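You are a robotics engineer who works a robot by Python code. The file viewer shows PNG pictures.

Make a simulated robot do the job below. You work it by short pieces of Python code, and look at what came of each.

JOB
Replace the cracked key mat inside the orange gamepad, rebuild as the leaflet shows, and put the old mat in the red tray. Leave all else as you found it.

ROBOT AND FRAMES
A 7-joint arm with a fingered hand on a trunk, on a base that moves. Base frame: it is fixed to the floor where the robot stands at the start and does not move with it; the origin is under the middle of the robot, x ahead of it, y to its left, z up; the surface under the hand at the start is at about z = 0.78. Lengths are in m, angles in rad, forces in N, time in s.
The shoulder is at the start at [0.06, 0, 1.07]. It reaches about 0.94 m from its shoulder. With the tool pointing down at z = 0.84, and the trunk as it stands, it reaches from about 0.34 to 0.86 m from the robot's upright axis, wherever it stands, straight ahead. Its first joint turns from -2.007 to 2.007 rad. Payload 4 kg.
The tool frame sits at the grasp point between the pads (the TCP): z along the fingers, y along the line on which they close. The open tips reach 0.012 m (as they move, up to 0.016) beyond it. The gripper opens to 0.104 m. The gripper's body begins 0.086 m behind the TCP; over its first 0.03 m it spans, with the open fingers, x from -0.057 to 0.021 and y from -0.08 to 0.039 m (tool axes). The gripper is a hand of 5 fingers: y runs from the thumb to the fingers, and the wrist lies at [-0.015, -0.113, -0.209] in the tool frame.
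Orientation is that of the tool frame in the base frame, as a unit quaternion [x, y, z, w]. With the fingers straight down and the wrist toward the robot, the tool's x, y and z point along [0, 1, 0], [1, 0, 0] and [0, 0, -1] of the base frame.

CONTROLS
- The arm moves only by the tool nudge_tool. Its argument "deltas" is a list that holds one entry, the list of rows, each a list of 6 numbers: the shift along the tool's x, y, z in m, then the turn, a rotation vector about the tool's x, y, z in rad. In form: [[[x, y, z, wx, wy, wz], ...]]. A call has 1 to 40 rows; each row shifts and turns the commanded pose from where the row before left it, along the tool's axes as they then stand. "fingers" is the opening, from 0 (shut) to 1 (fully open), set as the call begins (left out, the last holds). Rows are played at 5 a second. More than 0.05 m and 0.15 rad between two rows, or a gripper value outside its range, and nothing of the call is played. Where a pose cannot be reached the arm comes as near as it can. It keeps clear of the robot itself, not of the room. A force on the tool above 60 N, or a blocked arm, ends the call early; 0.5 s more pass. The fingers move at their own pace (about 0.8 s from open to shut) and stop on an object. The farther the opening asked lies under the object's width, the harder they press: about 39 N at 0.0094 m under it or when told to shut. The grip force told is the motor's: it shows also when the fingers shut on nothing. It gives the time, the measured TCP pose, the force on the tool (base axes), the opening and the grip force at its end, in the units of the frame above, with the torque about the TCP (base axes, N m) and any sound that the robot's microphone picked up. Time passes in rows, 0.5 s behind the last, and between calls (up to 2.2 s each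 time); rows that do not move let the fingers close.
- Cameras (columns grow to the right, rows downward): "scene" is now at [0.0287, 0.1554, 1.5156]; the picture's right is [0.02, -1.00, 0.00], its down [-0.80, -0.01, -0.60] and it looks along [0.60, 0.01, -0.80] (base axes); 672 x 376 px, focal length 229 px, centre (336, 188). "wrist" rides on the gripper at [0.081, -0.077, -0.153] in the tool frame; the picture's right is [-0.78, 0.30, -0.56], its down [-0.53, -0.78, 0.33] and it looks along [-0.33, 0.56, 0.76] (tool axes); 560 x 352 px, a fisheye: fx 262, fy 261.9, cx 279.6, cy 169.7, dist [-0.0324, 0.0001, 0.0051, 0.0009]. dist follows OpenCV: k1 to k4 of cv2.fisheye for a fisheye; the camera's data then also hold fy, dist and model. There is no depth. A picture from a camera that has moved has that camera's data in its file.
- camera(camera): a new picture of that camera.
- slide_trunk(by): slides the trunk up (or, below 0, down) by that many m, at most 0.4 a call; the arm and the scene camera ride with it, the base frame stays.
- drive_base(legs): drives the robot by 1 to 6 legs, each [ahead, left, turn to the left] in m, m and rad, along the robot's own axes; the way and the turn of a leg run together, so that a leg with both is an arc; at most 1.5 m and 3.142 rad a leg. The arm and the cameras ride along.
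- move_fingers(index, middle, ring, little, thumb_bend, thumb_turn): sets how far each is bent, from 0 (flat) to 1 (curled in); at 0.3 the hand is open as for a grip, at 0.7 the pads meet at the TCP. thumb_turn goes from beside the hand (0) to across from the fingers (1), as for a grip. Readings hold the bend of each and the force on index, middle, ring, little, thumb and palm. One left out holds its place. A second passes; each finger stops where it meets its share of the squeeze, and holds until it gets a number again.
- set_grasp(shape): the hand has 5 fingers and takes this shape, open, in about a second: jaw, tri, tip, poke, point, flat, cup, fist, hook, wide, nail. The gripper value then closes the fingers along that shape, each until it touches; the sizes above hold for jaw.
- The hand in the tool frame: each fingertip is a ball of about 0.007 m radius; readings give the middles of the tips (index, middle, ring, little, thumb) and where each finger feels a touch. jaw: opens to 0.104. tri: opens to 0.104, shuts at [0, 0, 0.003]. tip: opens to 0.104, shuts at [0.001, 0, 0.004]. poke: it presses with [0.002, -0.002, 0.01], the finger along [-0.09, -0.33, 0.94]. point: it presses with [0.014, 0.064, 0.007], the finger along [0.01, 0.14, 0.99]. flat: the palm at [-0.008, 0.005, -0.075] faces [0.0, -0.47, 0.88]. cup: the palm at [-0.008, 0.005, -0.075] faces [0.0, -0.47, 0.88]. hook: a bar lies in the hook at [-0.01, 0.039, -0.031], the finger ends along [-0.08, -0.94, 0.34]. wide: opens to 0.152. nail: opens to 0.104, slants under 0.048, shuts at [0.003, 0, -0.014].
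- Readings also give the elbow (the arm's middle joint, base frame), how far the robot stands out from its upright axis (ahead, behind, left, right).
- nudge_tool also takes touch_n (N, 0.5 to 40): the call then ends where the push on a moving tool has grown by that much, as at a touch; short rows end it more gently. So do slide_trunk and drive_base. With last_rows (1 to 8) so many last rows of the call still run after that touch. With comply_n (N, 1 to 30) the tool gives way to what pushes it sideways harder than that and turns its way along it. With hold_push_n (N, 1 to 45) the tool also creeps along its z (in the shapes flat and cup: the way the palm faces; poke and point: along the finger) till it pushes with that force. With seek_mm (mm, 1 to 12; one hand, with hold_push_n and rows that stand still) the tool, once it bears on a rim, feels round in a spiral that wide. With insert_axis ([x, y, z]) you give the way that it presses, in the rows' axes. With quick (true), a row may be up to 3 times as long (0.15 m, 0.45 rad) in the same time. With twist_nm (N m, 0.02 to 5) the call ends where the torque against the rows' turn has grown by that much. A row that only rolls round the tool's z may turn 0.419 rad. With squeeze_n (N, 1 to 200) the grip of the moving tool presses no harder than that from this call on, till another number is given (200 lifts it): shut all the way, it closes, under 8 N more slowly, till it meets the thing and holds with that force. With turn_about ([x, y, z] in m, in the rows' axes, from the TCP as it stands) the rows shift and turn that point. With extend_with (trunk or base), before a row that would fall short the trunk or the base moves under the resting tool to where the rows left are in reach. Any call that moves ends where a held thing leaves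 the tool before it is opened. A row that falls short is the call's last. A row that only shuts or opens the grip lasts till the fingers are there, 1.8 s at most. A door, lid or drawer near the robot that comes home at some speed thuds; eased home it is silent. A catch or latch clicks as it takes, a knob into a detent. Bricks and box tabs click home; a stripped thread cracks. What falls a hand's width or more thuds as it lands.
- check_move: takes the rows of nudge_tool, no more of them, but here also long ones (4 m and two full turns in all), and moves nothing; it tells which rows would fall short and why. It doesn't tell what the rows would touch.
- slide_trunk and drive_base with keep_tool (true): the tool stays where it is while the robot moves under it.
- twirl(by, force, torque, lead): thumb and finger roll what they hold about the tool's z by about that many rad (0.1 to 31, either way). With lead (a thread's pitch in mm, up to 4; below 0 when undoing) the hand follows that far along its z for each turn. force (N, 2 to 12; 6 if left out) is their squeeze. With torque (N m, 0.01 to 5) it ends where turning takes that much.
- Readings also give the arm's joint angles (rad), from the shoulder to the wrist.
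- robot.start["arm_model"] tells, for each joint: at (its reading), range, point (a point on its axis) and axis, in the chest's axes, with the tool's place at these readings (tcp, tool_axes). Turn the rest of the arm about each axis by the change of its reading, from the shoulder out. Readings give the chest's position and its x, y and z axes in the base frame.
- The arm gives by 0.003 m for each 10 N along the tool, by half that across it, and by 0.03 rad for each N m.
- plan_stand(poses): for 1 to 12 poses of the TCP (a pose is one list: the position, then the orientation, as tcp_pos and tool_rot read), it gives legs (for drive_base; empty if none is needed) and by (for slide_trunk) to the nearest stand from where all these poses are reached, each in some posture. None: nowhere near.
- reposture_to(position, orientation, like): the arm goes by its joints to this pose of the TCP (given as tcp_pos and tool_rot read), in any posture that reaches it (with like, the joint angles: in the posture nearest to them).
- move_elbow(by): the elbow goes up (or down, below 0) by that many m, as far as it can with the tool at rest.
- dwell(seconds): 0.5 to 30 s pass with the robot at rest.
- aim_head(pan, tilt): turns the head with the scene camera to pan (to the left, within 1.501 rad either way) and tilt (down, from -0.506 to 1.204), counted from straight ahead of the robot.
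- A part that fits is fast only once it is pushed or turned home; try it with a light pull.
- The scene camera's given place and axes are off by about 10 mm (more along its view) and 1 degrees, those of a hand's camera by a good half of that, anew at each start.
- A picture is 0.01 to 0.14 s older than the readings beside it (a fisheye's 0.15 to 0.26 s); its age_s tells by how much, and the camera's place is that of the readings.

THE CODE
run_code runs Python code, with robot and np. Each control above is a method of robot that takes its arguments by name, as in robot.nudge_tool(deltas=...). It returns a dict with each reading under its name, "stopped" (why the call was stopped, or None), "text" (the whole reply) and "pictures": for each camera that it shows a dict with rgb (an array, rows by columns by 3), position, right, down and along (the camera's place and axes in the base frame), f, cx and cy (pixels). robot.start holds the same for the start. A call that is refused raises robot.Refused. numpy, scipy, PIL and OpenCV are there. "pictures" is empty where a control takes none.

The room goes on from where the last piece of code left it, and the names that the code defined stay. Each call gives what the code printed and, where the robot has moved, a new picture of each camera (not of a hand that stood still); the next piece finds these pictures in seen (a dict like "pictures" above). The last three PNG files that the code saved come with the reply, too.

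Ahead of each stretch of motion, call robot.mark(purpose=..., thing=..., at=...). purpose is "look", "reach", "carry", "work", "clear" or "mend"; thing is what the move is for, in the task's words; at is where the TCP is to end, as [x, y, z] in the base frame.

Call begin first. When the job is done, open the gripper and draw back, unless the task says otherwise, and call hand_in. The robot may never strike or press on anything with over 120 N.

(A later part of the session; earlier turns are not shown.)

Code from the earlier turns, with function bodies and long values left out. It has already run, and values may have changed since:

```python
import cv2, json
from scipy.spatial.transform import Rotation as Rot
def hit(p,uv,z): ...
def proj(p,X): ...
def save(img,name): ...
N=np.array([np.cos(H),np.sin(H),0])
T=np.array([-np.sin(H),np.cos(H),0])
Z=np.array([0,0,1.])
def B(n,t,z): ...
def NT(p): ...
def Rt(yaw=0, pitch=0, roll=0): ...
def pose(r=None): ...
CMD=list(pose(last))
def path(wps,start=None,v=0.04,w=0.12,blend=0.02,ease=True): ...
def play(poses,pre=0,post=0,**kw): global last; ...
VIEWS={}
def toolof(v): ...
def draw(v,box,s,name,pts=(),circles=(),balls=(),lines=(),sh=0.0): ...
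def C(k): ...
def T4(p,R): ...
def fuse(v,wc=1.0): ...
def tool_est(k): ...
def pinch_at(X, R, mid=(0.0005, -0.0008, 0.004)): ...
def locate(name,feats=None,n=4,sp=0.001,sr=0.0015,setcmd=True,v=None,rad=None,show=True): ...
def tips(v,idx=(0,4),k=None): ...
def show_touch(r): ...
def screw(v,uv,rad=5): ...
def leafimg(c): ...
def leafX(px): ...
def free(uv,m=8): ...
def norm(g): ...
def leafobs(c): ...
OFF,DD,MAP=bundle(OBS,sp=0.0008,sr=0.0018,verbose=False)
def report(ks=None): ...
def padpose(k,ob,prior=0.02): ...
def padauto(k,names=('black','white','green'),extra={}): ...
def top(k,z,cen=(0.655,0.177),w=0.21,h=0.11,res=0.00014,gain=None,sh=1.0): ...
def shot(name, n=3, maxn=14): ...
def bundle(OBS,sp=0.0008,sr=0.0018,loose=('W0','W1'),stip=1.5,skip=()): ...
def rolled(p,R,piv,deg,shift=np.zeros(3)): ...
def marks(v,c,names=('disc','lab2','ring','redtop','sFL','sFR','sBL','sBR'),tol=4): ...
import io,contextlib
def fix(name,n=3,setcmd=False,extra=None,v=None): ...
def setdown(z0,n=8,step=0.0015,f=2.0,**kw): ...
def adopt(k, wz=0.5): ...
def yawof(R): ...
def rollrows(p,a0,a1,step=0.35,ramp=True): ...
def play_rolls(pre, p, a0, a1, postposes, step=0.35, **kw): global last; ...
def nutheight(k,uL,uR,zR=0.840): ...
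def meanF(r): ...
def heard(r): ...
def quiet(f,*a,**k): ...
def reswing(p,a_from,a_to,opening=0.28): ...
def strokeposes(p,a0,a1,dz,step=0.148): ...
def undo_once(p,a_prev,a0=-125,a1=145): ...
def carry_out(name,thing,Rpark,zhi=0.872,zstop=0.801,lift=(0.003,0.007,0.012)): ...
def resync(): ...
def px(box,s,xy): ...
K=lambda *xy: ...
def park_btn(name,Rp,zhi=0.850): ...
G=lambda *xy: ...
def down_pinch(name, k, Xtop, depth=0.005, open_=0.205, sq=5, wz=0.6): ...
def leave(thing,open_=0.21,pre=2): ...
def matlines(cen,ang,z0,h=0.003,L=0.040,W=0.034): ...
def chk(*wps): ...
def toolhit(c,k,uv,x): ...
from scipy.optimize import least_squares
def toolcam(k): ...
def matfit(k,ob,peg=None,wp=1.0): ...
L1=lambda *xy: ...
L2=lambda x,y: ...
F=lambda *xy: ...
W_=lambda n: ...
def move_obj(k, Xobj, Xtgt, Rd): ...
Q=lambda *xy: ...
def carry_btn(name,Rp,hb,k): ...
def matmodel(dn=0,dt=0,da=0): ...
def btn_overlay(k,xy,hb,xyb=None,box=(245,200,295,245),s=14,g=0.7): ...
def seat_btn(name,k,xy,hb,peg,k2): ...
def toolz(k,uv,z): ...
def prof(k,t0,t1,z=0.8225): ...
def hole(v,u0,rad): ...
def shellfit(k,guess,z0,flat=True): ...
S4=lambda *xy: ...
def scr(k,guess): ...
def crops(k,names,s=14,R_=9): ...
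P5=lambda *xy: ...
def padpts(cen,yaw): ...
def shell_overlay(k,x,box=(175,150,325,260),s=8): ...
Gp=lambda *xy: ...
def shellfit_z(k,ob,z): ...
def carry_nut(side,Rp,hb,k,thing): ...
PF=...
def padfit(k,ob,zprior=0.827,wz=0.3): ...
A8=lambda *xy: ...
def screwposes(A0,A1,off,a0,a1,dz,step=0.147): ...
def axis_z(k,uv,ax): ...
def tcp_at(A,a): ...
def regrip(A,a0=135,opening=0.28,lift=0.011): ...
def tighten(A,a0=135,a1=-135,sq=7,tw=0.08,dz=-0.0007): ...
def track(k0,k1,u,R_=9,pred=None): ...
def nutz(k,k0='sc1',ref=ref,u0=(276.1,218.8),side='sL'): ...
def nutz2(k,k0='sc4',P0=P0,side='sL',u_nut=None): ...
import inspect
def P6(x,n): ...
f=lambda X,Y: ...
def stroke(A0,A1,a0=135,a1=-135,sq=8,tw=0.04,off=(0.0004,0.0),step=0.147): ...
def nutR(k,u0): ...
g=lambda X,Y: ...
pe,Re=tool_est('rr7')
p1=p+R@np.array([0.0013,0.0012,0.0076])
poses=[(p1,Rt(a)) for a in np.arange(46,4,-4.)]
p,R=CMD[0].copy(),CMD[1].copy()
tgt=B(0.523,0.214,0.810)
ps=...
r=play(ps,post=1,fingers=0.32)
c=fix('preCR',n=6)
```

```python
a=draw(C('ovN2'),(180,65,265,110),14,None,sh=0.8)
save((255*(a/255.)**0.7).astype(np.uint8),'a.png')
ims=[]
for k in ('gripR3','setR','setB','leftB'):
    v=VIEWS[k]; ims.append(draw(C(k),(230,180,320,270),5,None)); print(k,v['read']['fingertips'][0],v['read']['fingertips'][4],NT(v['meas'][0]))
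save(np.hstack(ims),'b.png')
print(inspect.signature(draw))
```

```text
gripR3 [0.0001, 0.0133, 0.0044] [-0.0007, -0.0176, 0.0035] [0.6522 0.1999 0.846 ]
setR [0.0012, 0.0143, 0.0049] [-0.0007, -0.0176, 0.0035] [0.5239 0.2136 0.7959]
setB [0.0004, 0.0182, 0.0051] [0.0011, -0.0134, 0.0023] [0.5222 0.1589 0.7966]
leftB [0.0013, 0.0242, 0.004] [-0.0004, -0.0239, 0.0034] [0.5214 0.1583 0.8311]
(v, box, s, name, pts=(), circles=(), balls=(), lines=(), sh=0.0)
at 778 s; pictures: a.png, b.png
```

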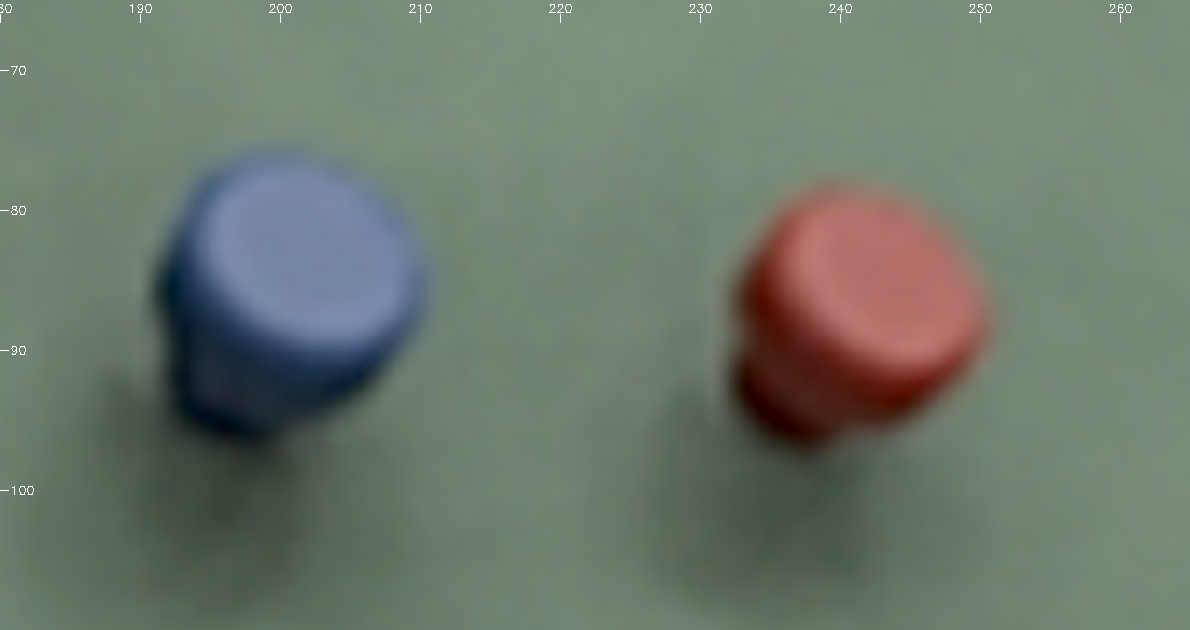

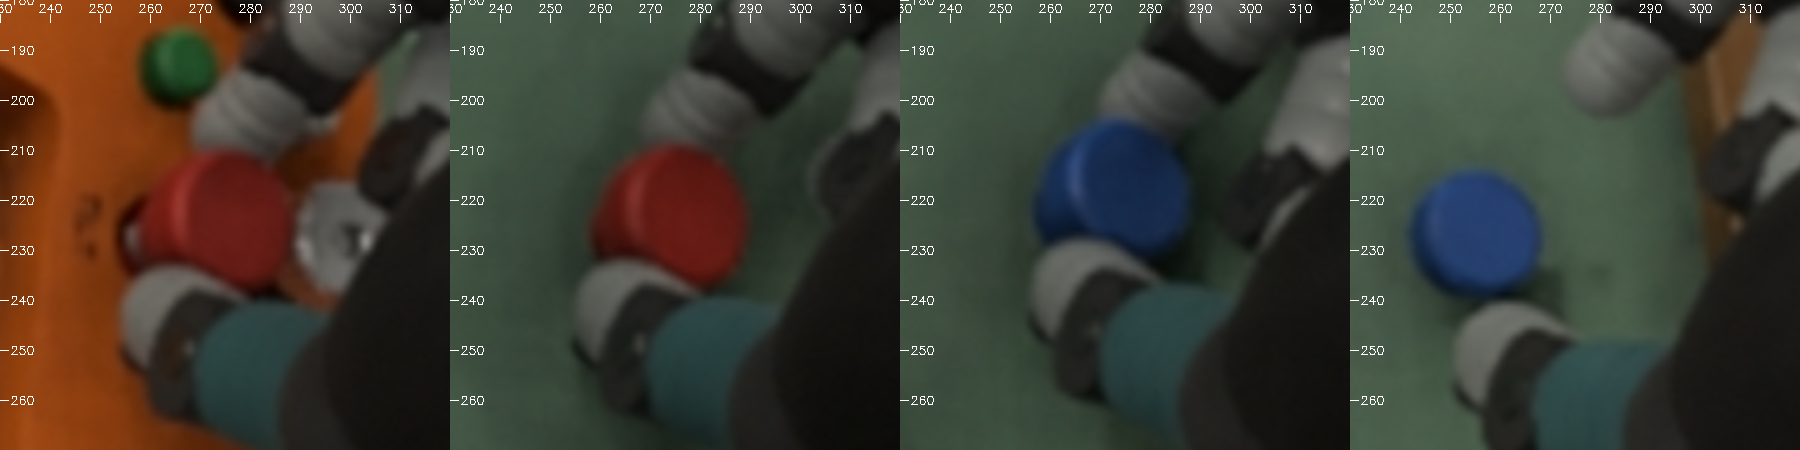

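```python
from scipy.optimize import minimize
def capmask(c,Xtop,ax,dims,box,s=4):
    rh,hh,rs,H=dims; u=np.cross(ax,T); u/=np.linalg.norm(u); w=np.cross(ax,u); th=np.linspace(0,2*np.pi,40,endpoint=False)
    ring=lambda r,h: Xtop-ax*h+r*(np.outer(np.cos(th),u)+np.outer(np.sin(th),w))
    m=np.zeros((int((box[3]-box[1])*s),int((box[2]-box[0])*s)),np.uint8)
    for P in (np.vstack([ring(rh-0.0012,0),ring(rh,0.0013),ring(rh,hh)]),np.vstack([ring(rs,hh),ring(rs,H)])):
        q=((proj(c,P)-np.array(box[:2]))*s*16).round().astype(np.int32); cv2.fillConvexPoly(m,cv2.convexHull(q),255,cv2.LINE_AA,4)
    return cv2.GaussianBlur(m.astype(np.float32)/255,(0,0),s*0.9)
def colmask(v,box,col,s=4):
    im=cv2.warpAffine(v['rgb'].astype(np.float32),np.array([[1/s,0,box[0]],[0,1/s,box[1]]]),(int((box[2]-box[0])*s),int((box[3]-box[1])*s)),flags=cv2.INTER_CUBIC|cv2.WARP_INVERSE_MAP)
    tot=im.sum(2)+15
    a=(im[...,0]-im[...,1])/tot if col=='red' else (im[...,2]-im[...,1])/tot
    return im,a
box=(240,200,290,246); c=C('preCR'); im,a=colmask(VIEWS['preCR'],box,'red')
print(np.percentile(a,[5,30,80,95]))
m0=np.clip((a+0.09)/0.5,0,1)
fn=lambda x:(capmask(c,B(x[0]*1e-3,x[1]*1e-3,0.7963),Z,(x[2]*1e-3,x[3]*1e-3,x[4]*1e-3,0.016),box)-m0).ravel()
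s=least_squares(fn,[523.5,214,10,6.5,5.5],diff_step=None,x_scale=1,jac=lambda x: np.array([(fn(x+0.15*e)-fn(x-0.15*e))/0.3 for e in np.eye(5)]).T)
print(s.x.round(2)); capx=s.x
mm=capmask(c,B(s.x[0]*1e-3,s.x[1]*1e-3,0.7963),Z,(s.x[2]*1e-3,s.x[3]*1e-3,s.x[4]*1e-3,0.016),box)
o=np.clip(im*1.5,0,255).astype(np.uint8); cs,_=cv2.findContours((mm>0.5).astype(np.uint8),cv2.RETR_LIST,cv2.CHAIN_APPROX_NONE); o=np.ascontiguousarray(o); cv2.drawContours(o,cs,-1,(255,255,0),1)
save(cv2.resize(o,None,fx=4,fy=4,interpolation=cv2.INTER_NEAREST),'a.png')
```

```text
[-0.0772 -0.0711  0.3822  0.4477]
[526.35 215.36  10.62   7.27   7.08]
at 778 s; pictures: a.png
```

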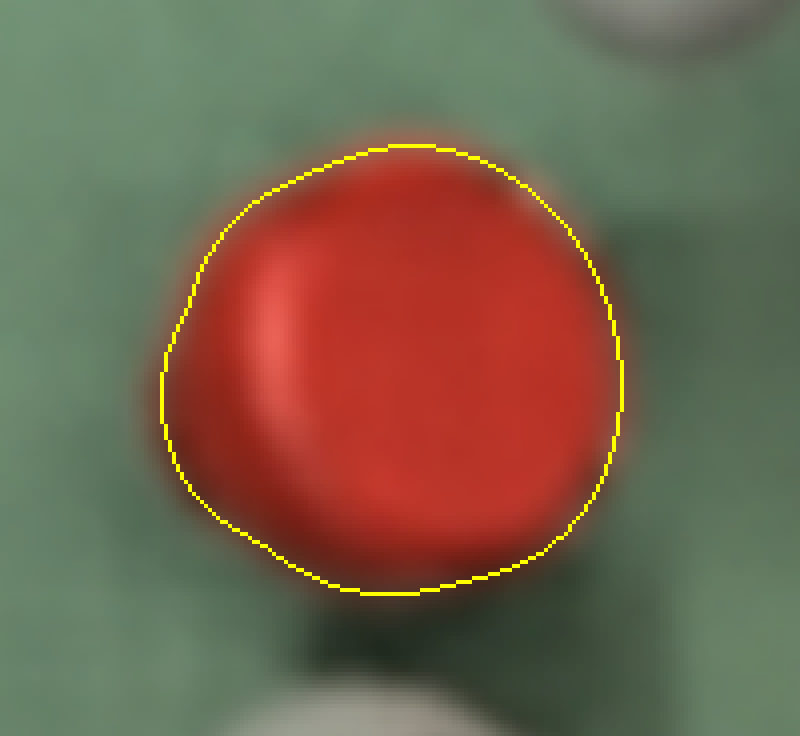

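```python
def capfit(views,col,x0_,free=(0,1,2,3,4,5)):
    data=[]
    for k in views:
        c=C(k); u=proj(c,B(x0_[0]*1e-3,x0_[1]*1e-3,0.790)); box=(int(u[0])-22,int(u[1])-22,int(u[0])+22,int(u[1])+22)
        im,a=colmask(VIEWS[k],box,col); lo=np.percentile(a,20); hi=np.percentile(a[a>lo+0.12],50); data.append((c,box,np.clip((a-lo)/(hi-lo),0,1),im))
    def fn(y):
        x=np.array(x0_,float); x[list(free)]=y
        return np.concatenate([(capmask(c,B(x[0]*1e-3,x[1]*1e-3,x[2]*1e-3),Z,(x[3]*1e-3,x[4]*1e-3,x[5]*1e-3,x[2]*1e-3-0.7803),box)-m).ravel() for c,box,m,_ in data])
    y0=np.array(x0_,float)[list(free)]
    s=least_squares(fn,y0,jac=lambda x: np.array([(fn(x+0.15*e)-fn(x-0.15*e))/0.3 for e in np.eye(len(x))]).T)
    x=np.array(x0_,float); x[list(free)]=s.x; print(col,views,x.round(2)); return x
for vs in (['ovN2','preCR'],['rr5','rr7','rr10'],['ovN2','rr5','rr7','preCR'],['ovN1','inN3','rr7']):
    capfit(vs,'red',[524,214,796.3,10,6.5,6])
for vs in (['rr5','rr7'],['ovN2','rr5','rr7']):
    capfit(vs,'blue',[523,162,796.3,10,6.5,6])
```

```text
red ['ovN2', 'preCR'] [523.96 214.74 799.93  10.25   7.67   4.76]
red ['rr5', 'rr7', 'rr10'] [523.54 214.47 800.92  10.4    6.19   5.12]
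red ['ovN2', 'rr5', 'rr7', 'preCR'] [523.49 215.05 800.31  10.27   7.03   4.89]
red ['ovN1', 'inN3', 'rr7'] [522.21 216.42 797.57  10.44   7.1    6.23]
blue ['rr5', 'rr7'] [519.72 164.55 797.13  10.52   6.02   6.  ]
blue ['ovN2', 'rr5', 'rr7'] [519.73 164.53 797.11  10.52   6.     6.21]
at 778 s; pictures: none, as the robot has not moved
```

```python
for z in (-0.004,-0.003,-0.002,-0.001,0): print(z,toolz('setR',(277.6,223.4),z).round(4),toolz('setB',(276.2,218.4),z).round(4))
pe,Re=tool_est('preCR')
for zt in (796.3,798,800):
    x=capfit(['preCR'],'red',[524,214,zt,10.3,7,5],free=(0,1,3,5)); print('  tool',(Re.T@(B(*(x[:3]*1e-3))-pe)).round(4))
print(NT(hit(C('rr10'),(50,279),0.798)))
```

```text
Traceback (most recent call last):
  File "code224", line 1, in <module>
    for z in (-0.004,-0.003,-0.002,-0.001,0): print(z,toolz('setR',(277.6,223.4),z).round(4),toolz('setB',(276.2,218.4),z).round(4))
                                                      ~~~~~^^^^^^^^^^^^^^^^^^^^^^^^
  File "code144", line 2, in toolz
    c=toolcam(k); d=ray(c,uv)[0]; return c['position']+d*(z-c['position'][2])/d[2]
  File "code131", line 5, in toolcam
    c=dict(C(k)); pe,Re=tool_est(k); Rc=Re.T@camR(c)
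                        ~~~~~~~~^^^
  File "code15", line 24, in tool_est
    p,R=VIEWS[k]['given']; d=DD[k]; p=p+d[:3]; R=Rot.from_rotvec(d[3:]).as_matrix()@R; Rt_=R@camR_t.T; return p-Rt_@camp_t,Rt_
                             ~~^^^
KeyError: 'setR'
at 778 s; pictures: none, as the robot has not moved
```

```python
for z in (-0.004,-0.003,-0.002,-0.001,0): print(z,toolz('preCR',(277.6,223.4),z).round(4),toolz('preCR',(276.2,218.4),z).round(4))
pe,Re=tool_est('preCR')
for zt in (796.3,798,800):
    x=capfit(['preCR'],'red',[524,214,zt,10.3,7,5],free=(0,1,3,5)); print('  tool',(Re.T@(B(*(x[:3]*1e-3))-pe)).round(4))
print(NT(hit(C('rr10'),(50,279),0.798)))
```

```text
-0.004 [-0.    -0.003 -0.004] [ 0.0023 -0.0003 -0.004 ]
-0.003 [-0.0006 -0.0025 -0.003 ] [ 0.0018  0.0002 -0.003 ]
-0.002 [-0.0011 -0.0021 -0.002 ] [ 0.0012  0.0007 -0.002 ]
-0.001 [-0.0016 -0.0016 -0.001 ] [ 0.0007  0.0012 -0.001 ]
0 [-0.0022 -0.0011  0.    ] [0.0002 0.0017 0.    ]
red ['preCR'] [526.29 215.35 796.3   10.54   7.     6.9 ]
  tool [-0.0022  0.0029  0.0151]
red ['preCR'] [525.2  215.09 798.    10.43   7.     5.95]
  tool [-0.0014  0.0021  0.0134]
red ['preCR'] [523.89 214.77 800.    10.31   7.     4.79]
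  tool [-0.0004  0.0012  0.0114]
[0.5241 0.2139 0.798 ]
at 778 s; pictures: none, as the robot has not moved
```

```python
p,R=CMD[0].copy(),CMD[1].copy()
p1=p+R@np.array([-0.0018,0.0014,0.0137])
r=play([(p1+Z*0.0137*f,R) for f in (0.8,0.5,0.22,0.06,0.0)],post=1,fingers=0.29)
r=play([],post=3,fingers=0.0,squeeze_n=6); show_touch(r)
c=fix('gripCR',n=6)
save(np.hstack([draw(C('setR'),(230,180,320,270),7,None),draw(c,(230,180,320,270),7,None,balls=tips(c,k='gripCR'))]),'a.png')
```

```text
t 780.0 stop None tcp(nt) [0.524  0.2133 0.7964] F [-0.7, -1.3, -0.1] Tq [-0.02, -0.01, 0.01] gap 0.0283 grip 0.2 ff [0.1, 0.1, 0.0, 0.1, 0.0, 0.0]
   meas-cmd mm [-1.3 -1.   0.1] rot [ 0.   0.  -0.1] rows 6
t 781.9 stop None tcp(nt) [0.5235 0.2137 0.796 ] F [0.1, 0.5, 0.0] Tq [0.02, -0.02, 0.03] gap 0.0145 grip 6.0 ff [6.5, 0.0, 0.1, 0.1, 6.4, 0.0]
   meas-cmd mm [-1.7 -0.7 -0.3] rot [ 0.   0.  -0.1] rows 3
   > mean force: [-0.07, -0.01, 0.22]
   > touch: [[0.0015, 0.0112, 0.0039], -, -, -, [0.0006, -0.01, 0.0029]]
   fingertips: [[0.0013, 0.0147, 0.0032], [-0.008, -0.0022, -0.0556], [-0.0252, -0.0063, -0.0637], [-0.0365, -0.0073, -0.0691], [0.0007, -0.0169, 0.0025]]
   touch: [[0.0015, 0.0112, 0.0039], -, -, -, [0.0006, -0.01, 0.0029]]
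gripCR tool [0.5248 0.2144 0.7971] est-cmd mm [-0.42  0.05  0.83] deg [ 0.06 -0.03  0.1 ] n 3 rms 0.38 {'disc': np.float64(0.3), 'lab2': np.float64(0.2), 'redtop': np.float64(0.5)}
at 782 s; pictures: scene, wrist, a.png
```

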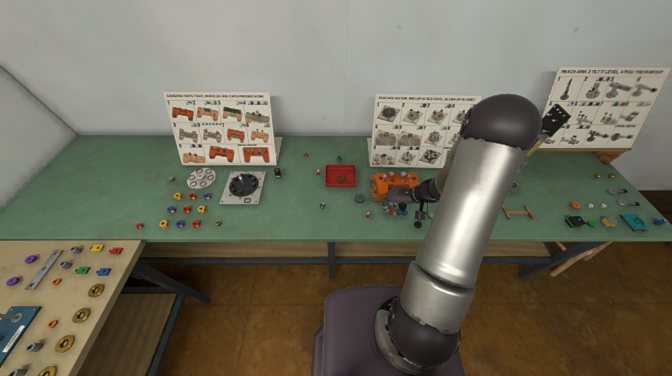

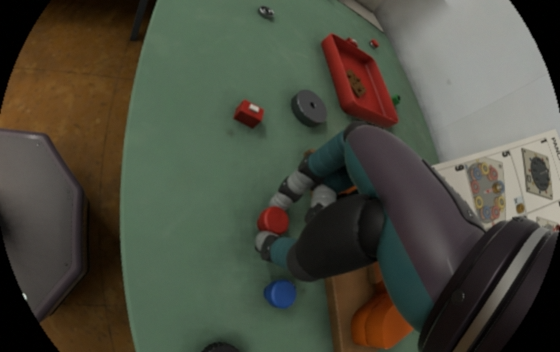

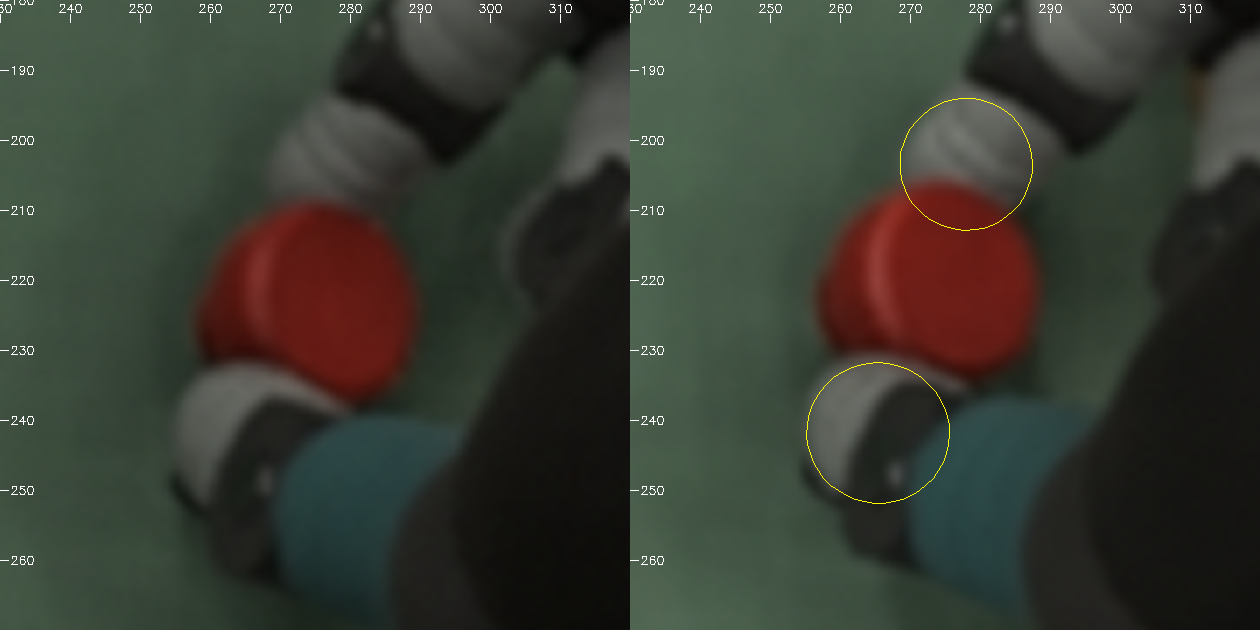

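```python
p,R=CMD[0].copy(),CMD[1].copy()
tp=B(0.6510,0.1980,0.856)-R@np.array([0.0005,-0.0006,0])
robot.mark(purpose='carry',thing='red cap',at=list(tp-Z*0.009))
a=p.copy()+N*0.01; a[2]=0.845; m=(p+tp)/2; m[2]=0.872; b=tp+Z*0.015
r=play([(p+Z*h,R) for h in (0.003,0.010)]+path([(a,R),(m,R),(b,R),(tp,R)],start=(p+Z*0.010,R),v=0.028,w=0.12,blend=0.012),post=1); show_touch(r)
c=fix('ovCR',n=6)
xp=np.r_[0.6612,0.176,0.8275,np.radians(0.3),0,0]
draw(c,(190,150,340,320),7,'a.png',pts=[P6(xp,n) for n in PF],sh=0.5)
draw(C('gripR3'),(190,150,340,320),7,'b.png',sh=0.5)
```

```text
t 784.7 stop None tcp(nt) [0.6505 0.197  0.8565] F [0.5, 0.4, -1.0] Tq [-0.04, -0.04, 0.01] gap 0.015 grip 6.0 ff [6.8, 0.0, 0.1, 0.0, 6.7, 0.0]
   meas-cmd mm [-1.2 -1.3  0.5] rot [ 0.    0.   -0.22] rows 12
   > touch: [[0.0016, 0.0108, 0.0036], -, -, -, [0.0006, -0.0108, 0.0028]]
   fingertips: [[0.0013, 0.0147, 0.0032], [-0.0072, -0.0023, -0.0592], [-0.0251, -0.0053, -0.0659], [-0.0365, -0.0064, -0.0697], [0.0008, -0.0161, 0.0037]]
   touch: [[0.0016, 0.0108, 0.0036], -, -, -, [0.0006, -0.0108, 0.0028]]
ovCR tool [0.6507 0.2    0.8576] est-cmd mm [-1.    1.68  1.6 ] deg [0.15 0.04 0.05] n 5 rms 0.26 {'disc': np.float64(0.3), 'lab2': np.float64(0.2), 'redtop': np.float64(0.3), 'sFL': np.float64(0.1)}
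at 785 s; pictures: scene, wrist, a.png, b.png
```

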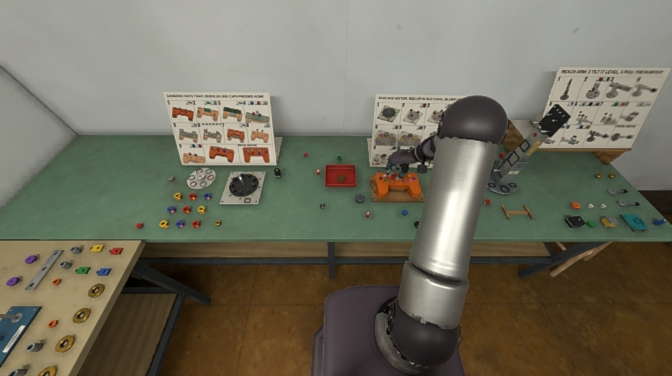

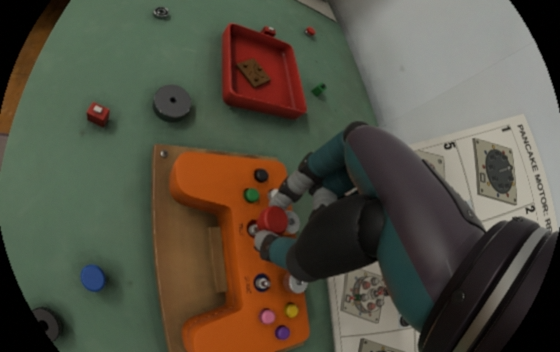

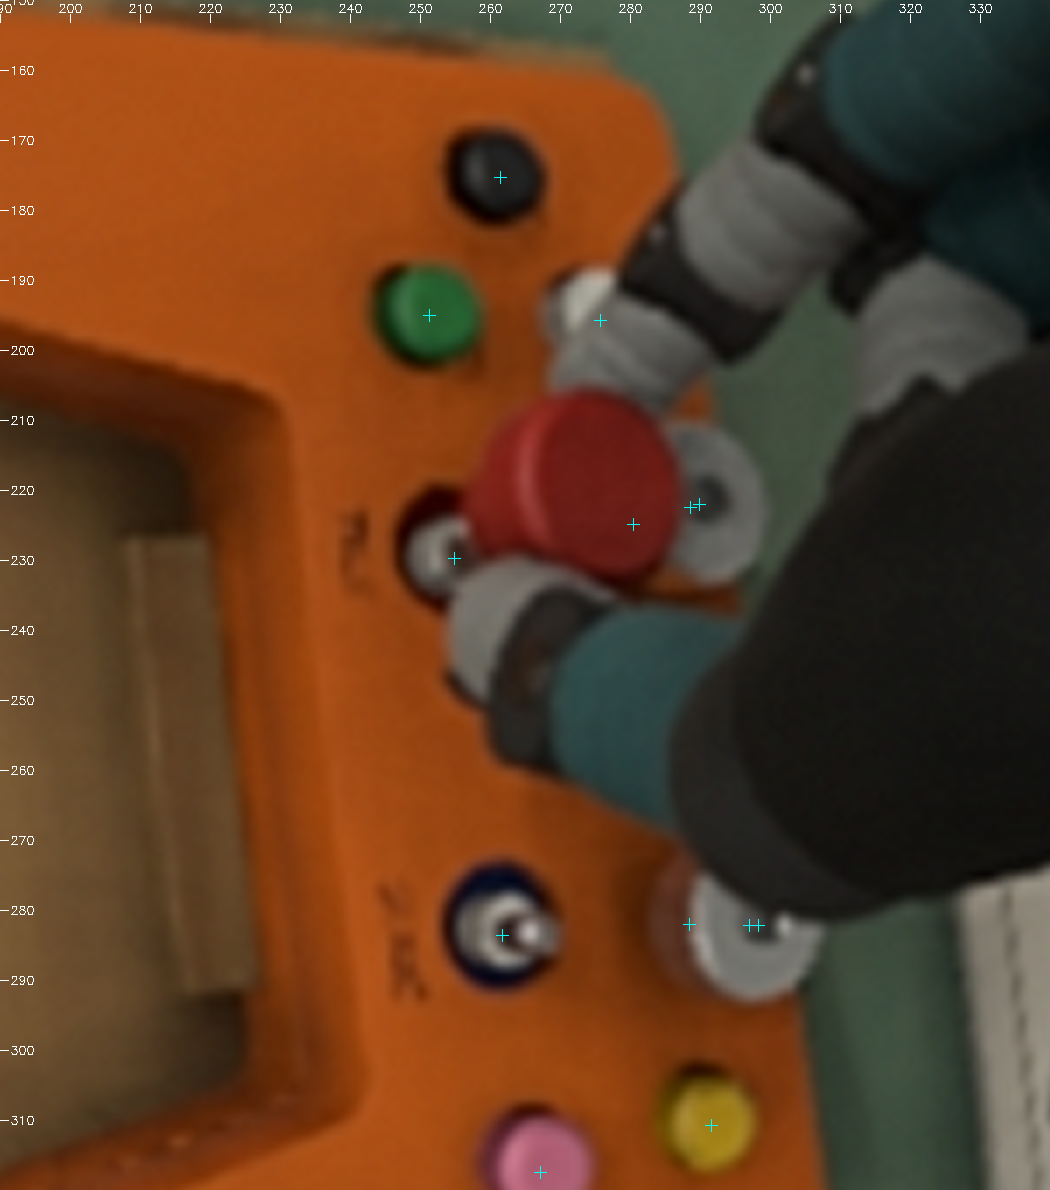

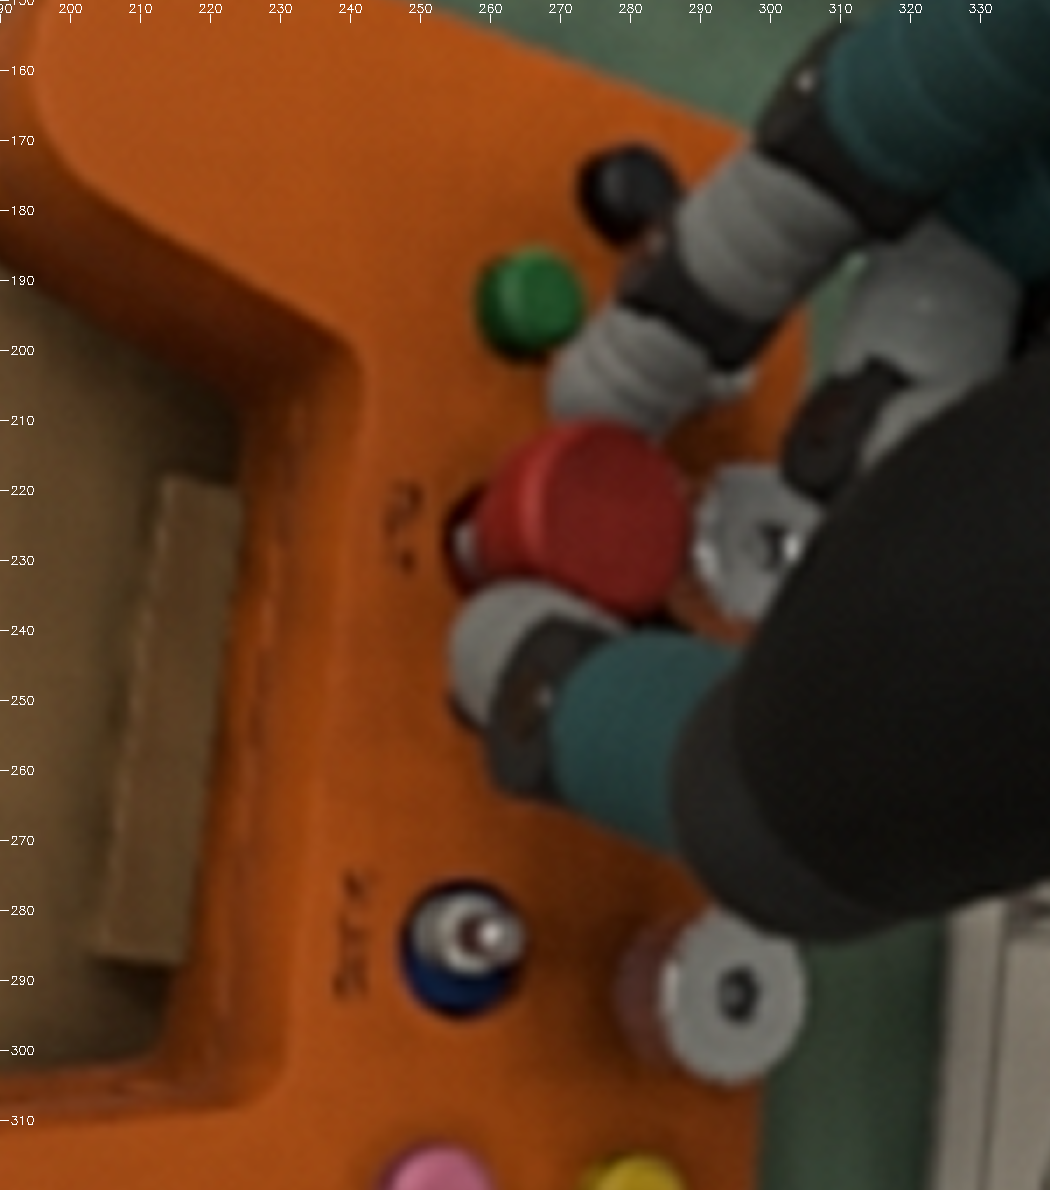

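```python
cen={'sr6':(212.5,263.3),'rr7':(213.2,168.8),'rr10':(202.3,190.7),'ovN1':(240.2,200.6),'rr8':(220,168)}
ims=[]
for k in ('sr6','rr7','rr10','ovN1'):
    u=cen[k]; ims.append(draw(C(k),(int(u[0])-15,int(u[1])-15,int(u[0])+15,int(u[1])+15),14,None,sh=0.8)); print(k,int(u[0])-15,int(u[1])-15)
save(np.hstack(ims),'a.png')
cenB={'rr7':(228.2,226),'rr10':(241.3,241.5),'ovCR':(261.7,282.3),'rr5':(255.6,191.4)}
ims=[]
for k in cenB:
    u=cenB[k]; ims.append(draw(C(k),(int(u[0])-15,int(u[1])-15,int(u[0])+15,int(u[1])+15),14,None,sh=0.8)); print(k,int(u[0])-15,int(u[1])-15)
save(np.hstack(ims),'b.png')
```

```text
sr6 197 248
rr7 198 153
rr10 187 175
ovN1 225 185
rr7 213 211
rr10 226 226
ovCR 246 267
rr5 240 176
at 785 s; pictures: a.png, b.png
```

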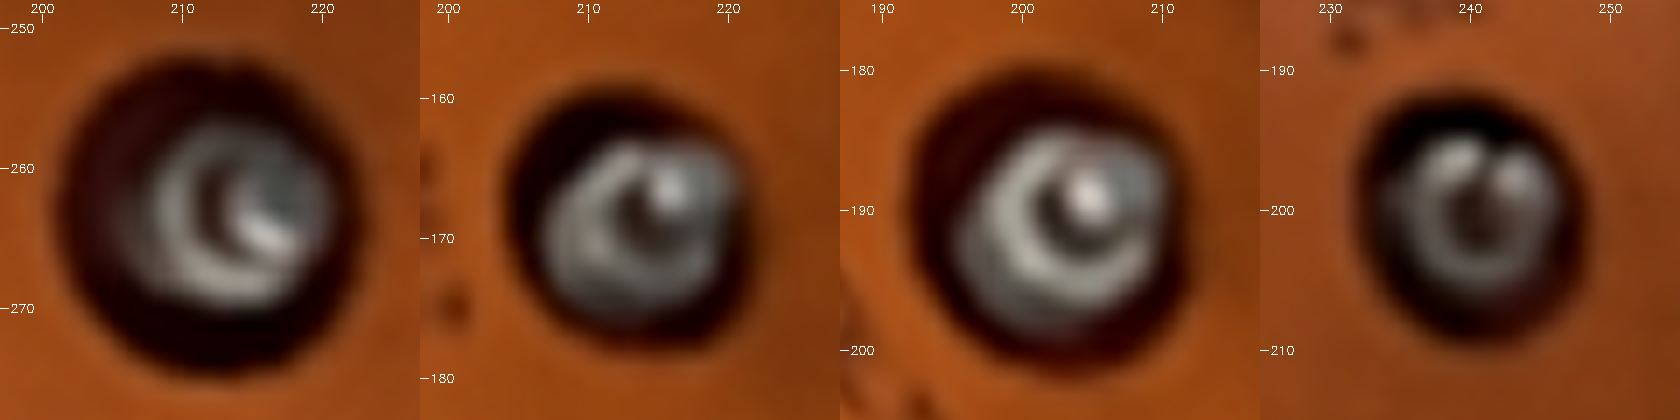

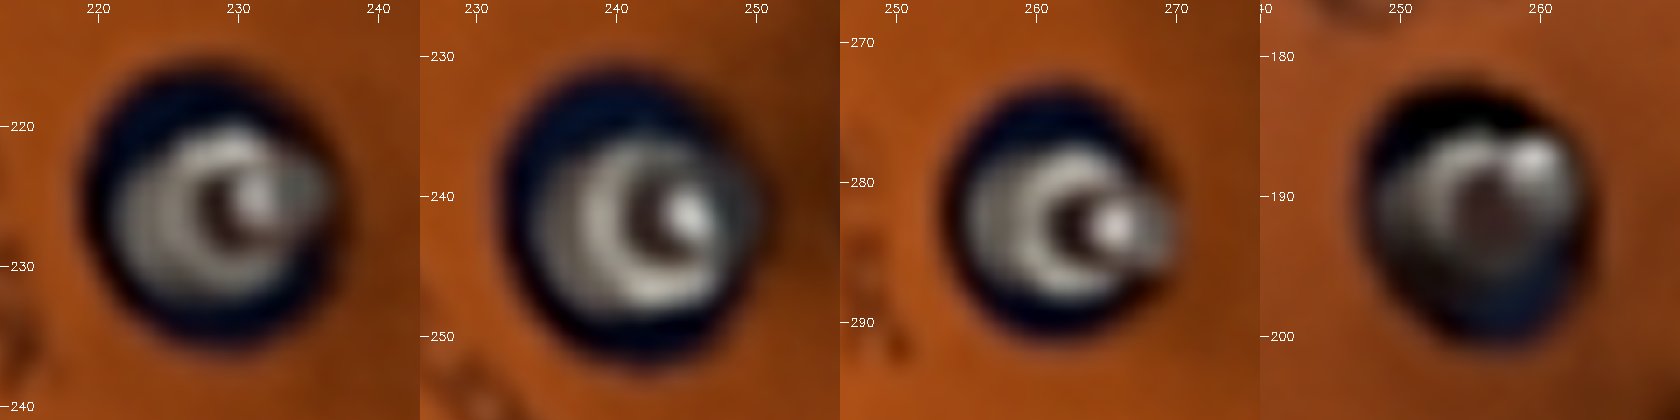

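```python
SL={'sr6':((216.9,262.8),(211.9,263.5)),'rr7':((217.1,166.1),(213.1,168.5)),'rr10':((206.6,188.3),(202.0,190.4)),'ovN1':((243.4,198.4),(240.0,200.7))}
SR={'rr7':((233.2,224.9),(228,225.8)),'rr10':((246.9,241),(241,241.6)),'ovCR':((266.9,283.4),(261.6,282.3)),'rr5':((260,188.9),(255.5,191.1))}
DS={}
for nm,S in (('L',SL),('R',SR)):
    s=least_squares(lambda d: np.concatenate([proj(C(k),hit(C(k),h,0.8272)+B(*d)-B(0,0,0))-np.array(t) for k,(t,h) in S.items()]),[0,0,0.008],x_scale=1e-3)
    print(nm,(s.x*1000).round(2),s.fun.round(1)); DS[nm]=s.x
g=lambda X,Y:(190+X/7,150+Y/7)
ob={'k':g(502,174),'g':g(435,311),'jR':(261.6,282.3),'y':g(711,1122),'pi':g(545,1166),'nR':g(762,922),'nL':g(706,502)}
x,Pp=padfit('ovCR',ob,zprior=0.8275,wz=0.3)
ob0={'g':g(540,297),'jR':g(462,947),'nR':g(740,995),'nL':g(779,544),'k':g(636,188)}
if 'gripR3' not in DD: DD['gripR3']=np.zeros(6)
x0_,Pp0=padfit('gripR3',ob0,zprior=0.8275,wz=0.1)
for k,P_,u in (('ovCR',Pp,g(602,483)),('gripR3',Pp0,g(612,518))):
    pe,Re=tool_est(k)
    for zt in (-0.002,-0.001,0):
        nb=toolz(k,u,zt); Xt=pe+Re@nb; Xb=pe+Re@(nb+np.array([0,0,0.017]))
        print(k,zt,nb.round(4),'top',NT(Xt),'bottom-hole mm',(NT(Xb-P_['jL'])*1000).round(1))
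```

```text
L [ 0.14 -0.81  7.53] [ 0.1  0.4  0.1 -0.1 -0.2 -0.1  0.   0.4]
R [ 0.27 -0.67  7.64] [-0.2  0.1  0.  -0.   0.2 -0.1 -0.  -0. ]
ovCR [0.6618 0.1765 0.8274] yaw 0.07 [ 0.5 -0.  -0.1 -0.   0.5  0.5  0.3 -0.1 -0.5  0.1 -0.2 -0.2 -0.5 -0.2 -0. ]
gripR3 [0.6631 0.1753 0.8272] yaw 0.37 [-0.2 -0.2  0.5 -0.2  0.1  0.3 -0.8  0.4  0.5 -0.3 -0. ]
ovCR -0.002 [ 0.0012  0.0003 -0.002 ] top [0.6498 0.2008 0.8596] bottom-hole mm [-1.5  2.3 15.5]
ovCR -0.001 [ 0.0007  0.0007 -0.001 ] top [0.6505 0.201  0.8586] bottom-hole mm [-0.8  2.5 14.5]
ovCR 0 [0.0002 0.0012 0.    ] top [0.6512 0.2011 0.8576] bottom-hole mm [-0.1  2.7 13.5]
gripR3 -0.002 [-0.0011 -0.0025 -0.002 ] top [0.6529 0.197  0.8465] bottom-hole mm [ 0.4 -0.2  2.6]
gripR3 -0.001 [-0.0017 -0.002  -0.001 ] top [0.6535 0.1974 0.8455] bottom-hole mm [1.  0.1 1.6]
gripR3 0 [-0.0022 -0.0016  0.    ] top [0.6542 0.1977 0.8445] bottom-hole mm [1.7 0.5 0.6]
at 785 s; pictures: none, as the robot has not moved
```

```python
p,R=CMD[0].copy(),CMD[1].copy()
p1=p+N*0.0014-T*0.0029
r=play([(p*0.3+p1*0.7-Z*0.0015,R),(p1-Z*0.004,R),(p1-Z*0.005,R)],post=1)
c=fix('ovCR2',n=6)
def follow(k0,k,ob,P0,R_=7):
    return {n:track(k0,k,u,R_=R_,pred=np.array(u)+proj(C(k),P0[n])-proj(C(k0),P0[n])) for n,u in ob.items()}
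ob2=follow('ovCR','ovCR2',{n:ob[n] for n in ('k','g','jR','y','pi')},Pp)
x_a,Pa=padfit('ovCR',{n:ob[n] for n in ob2},zprior=0.8274,wz=1.0)
x2,Pp2=padfit('ovCR2',ob2,zprior=0.8274,wz=1.0)
u=track('ovCR','ovCR2',g(602,483),R_=12); pe,Re=tool_est('ovCR2'); nb=toolz('ovCR2',u,-0.0015); Xb=pe+Re@(nb+np.array([0,0,0.017]))
print(u,'bottom-hole',(NT(Xb-(Pp2['jL']+Pp['jL']-Pa['jL']))*1000).round(1))
draw(c,(220,180,320,300),8,'a.png',sh=0.5)
```

```text
t 785.5 stop None tcp(nt) [0.653  0.1942 0.8493] F [0.8, 0.1, 0.2] Tq [-0.01, 0.02, 0.02] gap 0.015 grip 6.2 ff [6.7, 0.0, 0.0, 0.0, 6.8, 0.0]
   meas-cmd mm [-0.1 -1.2 -1.7] rot [ 0.   0.  -0.1] rows 4
   > touch: [[0.0011, 0.0111, 0.0044], -, -, -, [0.0008, -0.01, 0.0034]]
ovCR2 tool [0.6531 0.1968 0.852 ] est-cmd mm [-0.02  1.42  1.05] deg [0.12 0.05 0.02] n 5 rms 0.26 {'disc': np.float64(0.3), 'lab2': np.float64(0.2), 'redtop': np.float64(0.1), 'sFL': np.float64(0.2)}
ovCR [0.6617 0.1766 0.8273] yaw 0.15 [ 0.3 -0.1 -0.3 -0.1  0.4  0.4  0.2 -0.2 -0.5 -0.  -0.1]
ovCR2 [0.6619 0.1766 0.8273] yaw 0.15 [ 0.2 -0.2 -0.2 -0.1  0.4  0.4  0.3 -0.3 -0.6  0.  -0.1]
[276.0564 218.8665] bottom-hole [ 1.2 -0.7  9.5]
at 786 s; pictures: scene, wrist, a.png
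```

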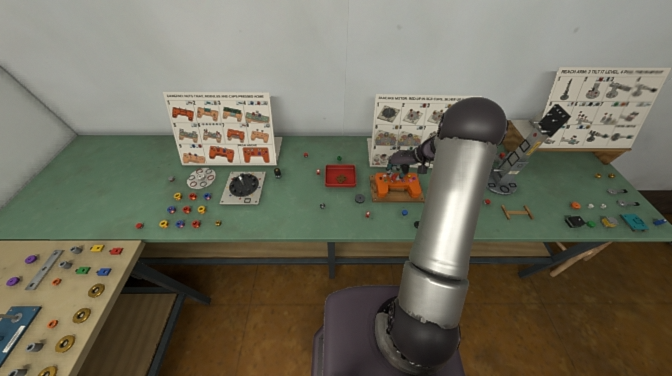

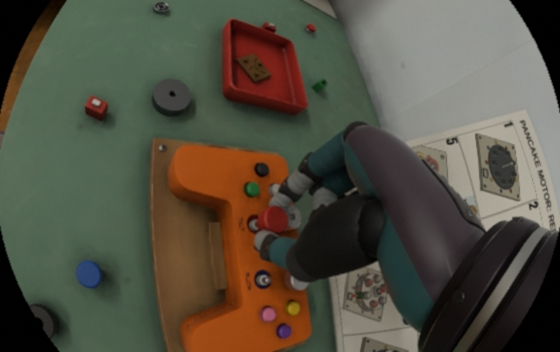

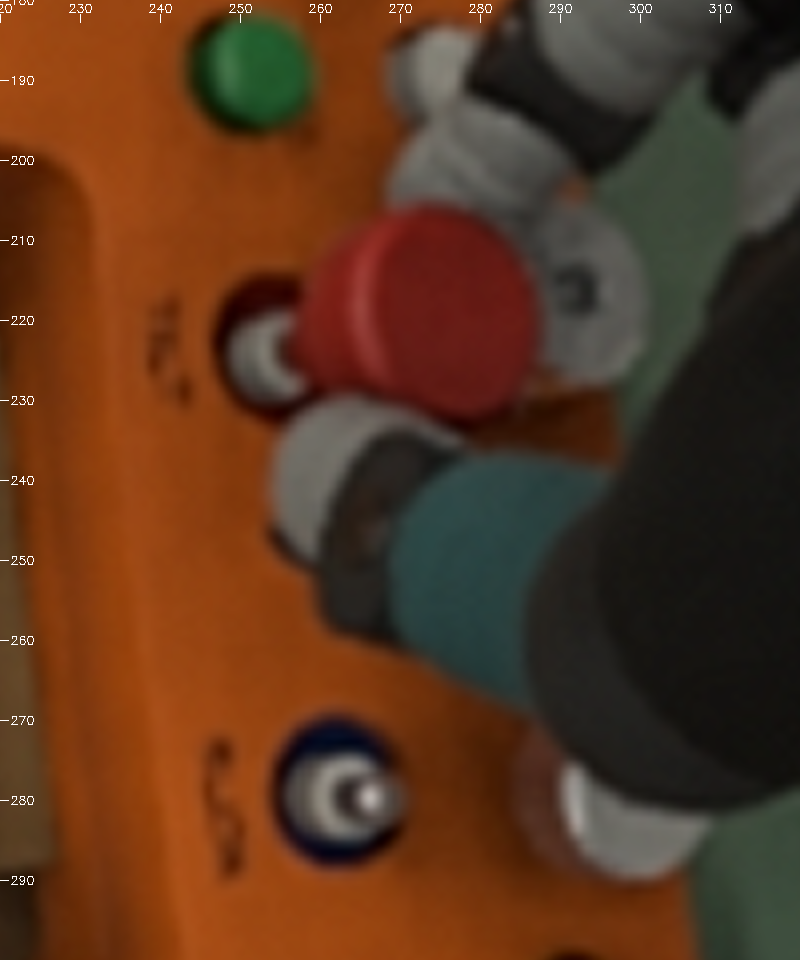

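```python
p,R=CMD[0].copy(),CMD[1].copy()
p1=p-N*0.0009+T*0.0001
hs=np.cumsum([0.0004,0.0008]+[0.001]*7)
r=play([(p1-Z*h,R) for h in hs],touch_n=4.0); show_touch(r)
if r['stopped']: CMD[0]=np.array([p1[0],p1[1],r['tcp_pos'][2]])
def capstate(k,k0='ovCR',hole='jL',u0=None,ob=ob,Pp=Pp,zt=-0.0015):
    names=[n for n in ('k','g','jR','jL','y','pi','w') if n in ob]
    ob2=follow(k0,k,{n:ob[n] for n in names},Pp)
    with contextlib.redirect_stdout(io.StringIO()): x_a,Pa=padfit(k0,{n:ob[n] for n in ob2},zprior=0.8274,wz=1.0)
    x2,Pp2=padfit(k,ob2,zprior=0.8274,wz=1.0); H=Pp2[hole]+Pp[hole]-Pa[hole]
    u=track(k0,k,u0,R_=12); pe,Re=tool_est(k); nb=toolz(k,u,zt); Xb=pe+Re@(nb+np.array([0,0,0.017]))
    z_,e=axis_z(k,u,H+N*0.0003-T*0.0005)
    print('cap px',u.round(1),'bottom-hole',(NT(Xb-H)*1000).round(1),'| on axis: top z %.4f miss %.1f'%(z_,e*1000))
c=fix('inCR',n=6); capstate('inCR',u0=g(602,483))
draw(c,(220,180,320,300),8,'a.png',sh=0.5)
```

```text
t 787.4 stop stopped in row 7: the force on the tool changed by as much as was asked; the commanded pose now lies on the row's line, as far along as the tool got tcp(nt) [0.6521 0.1945 0.8484] F [0.3, 0.1, 1.3] Tq [0.01, 0.02, -0.04] gap 0.0155 grip 6.1 ff [7.0, 0.0, 0.1, 0.0, 6.9, 0.0]
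   meas-cmd mm [0. 0. 0.] rot [ 0.   0.  -0.1] rows 9
   > touch: [[0.0006, 0.0114, 0.0043], -, -, -, [0.0008, -0.0097, 0.0027]]
   > stopped in row 7: the force on the tool changed by as much as was asked; the commanded pose now lies on the row's line, as far along as the tool got
   fingertips: [[0.0013, 0.0147, 0.0032], [-0.0072, -0.0023, -0.0592], [-0.0251, -0.0053, -0.0659], [-0.0365, -0.0064, -0.0697], [0.0008, -0.0161, 0.0037]]
   touch: [[0.0006, 0.0114, 0.0043], -, -, -, [0.0008, -0.0097, 0.0027]]
inCR tool [0.6517 0.1965 0.8492] est-cmd mm [-0.5   1.04  0.84] deg [0.14 0.05 0.03] n 5 rms 0.29 {'disc': np.float64(0.3), 'lab2': np.float64(0.1), 'redtop': np.float64(0.4), 'sFL': np.float64(0.1)}
inCR [0.6619 0.1767 0.8273] yaw 0.22 [ 0.1 -0.2 -0.2  0.1  0.5  0.3  0.4 -0.2 -0.7  0.  -0.1]
cap px [276.2 219. ] bottom-hole [-0.1 -1.1  6.7] | on axis: top z 0.8500 miss 0.5
at 787 s; pictures: scene, wrist, a.png
```

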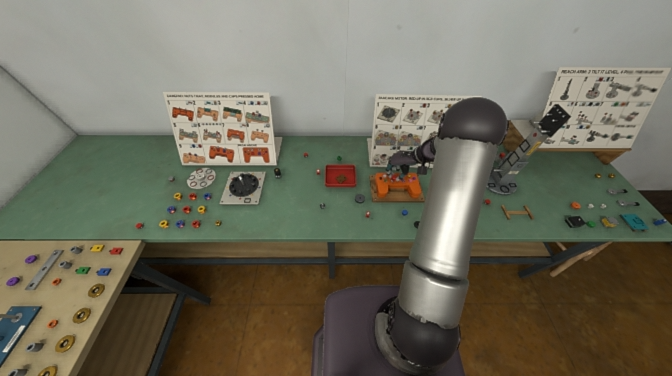

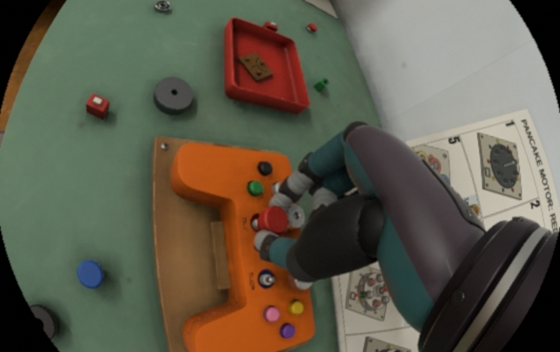

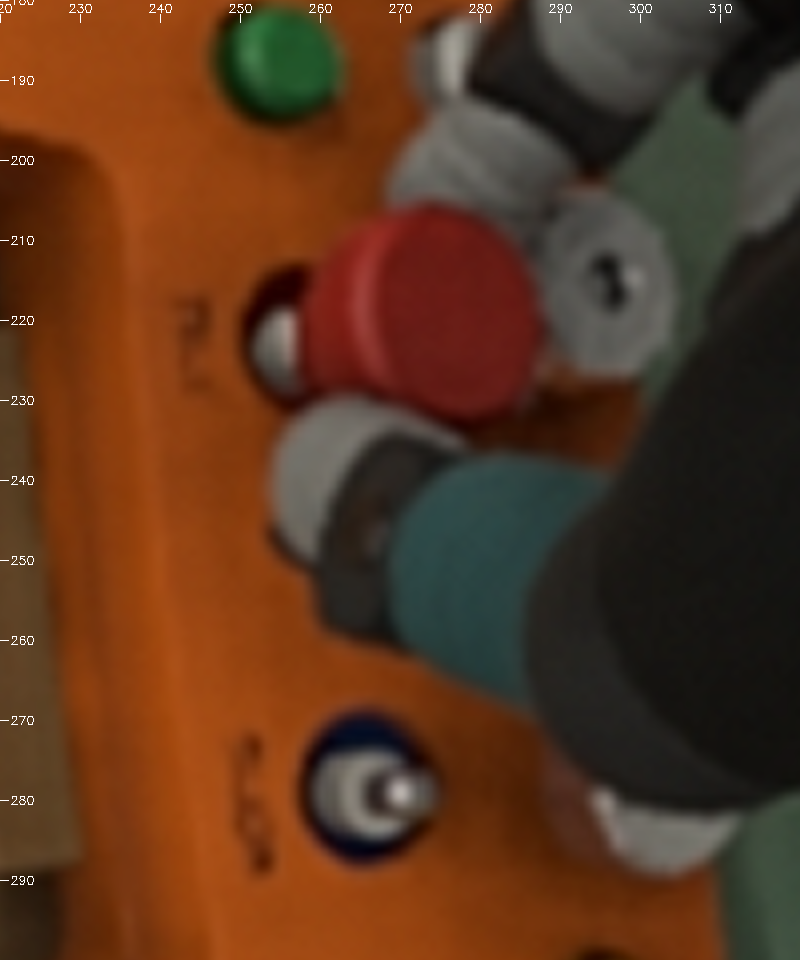

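```python
p,R=CMD[0].copy(),CMD[1].copy()
robot.mark(purpose='work',thing='red cap: press it home',at=list(p-Z*0.004))
r=play([(p-Z*0.001*i,R) for i in range(1,8)],touch_n=10.0,post=2); show_touch(r)
if r['stopped']: CMD[0]=np.array([p[0],p[1],r['tcp_pos'][2]])
c=fix('inCR2',n=6); capstate('inCR2',u0=g(602,483))
draw(c,(220,180,320,300),8,'a.png',sh=0.5)
```

```text
t 789.4 stop None tcp(nt) [0.6506 0.1941 0.8411] F [-0.1, -0.5, -0.5] Tq [0.02, 0.04, 0.01] gap 0.0155 grip 5.7 ff [5.8, 0.1, 0.0, 0.1, 5.6, 0.0]
   meas-cmd mm [-1.6 -1.4 -0.3] rot [ 0.   0.  -0.1] rows 9
   > mean force: [0.18, -0.32, 0.31]
   > touch: [[0.001, 0.0096, 0.0017], -, -, -, [0.0013, -0.0089, 0.001]]
   fingertips: [[0.0004, 0.0144, 0.0034], [-0.0072, -0.0023, -0.0592], [-0.0251, -0.0053, -0.0659], [-0.0365, -0.0064, -0.0697], [0.0007, -0.0137, 0.0028]]
   touch: [[0.001, 0.0096, 0.0017], -, -, -, [0.0013, -0.0089, 0.001]]
inCR2 tool [0.6514 0.1963 0.8424] est-cmd mm [-0.86  0.81  0.96] deg [0.1  0.02 0.08] n 4 rms 0.21 {'disc': np.float64(0.3), 'lab2': np.float64(0.1), 'redtop': np.float64(0.3), 'sFL': np.float64(0.2)}
inCR2 [0.6623 0.1772 0.8274] yaw 0.19 [ 0.1 -0.3 -0.1  0.2  0.5  0.4  0.2 -0.3 -0.6 -0.  -0. ]
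cap px [279.2 217.6] bottom-hole [ 1.9 -0.9 -0.3] | on axis: top z 0.8458 miss 0.8
at 789 s; pictures: scene, wrist, a.png
```

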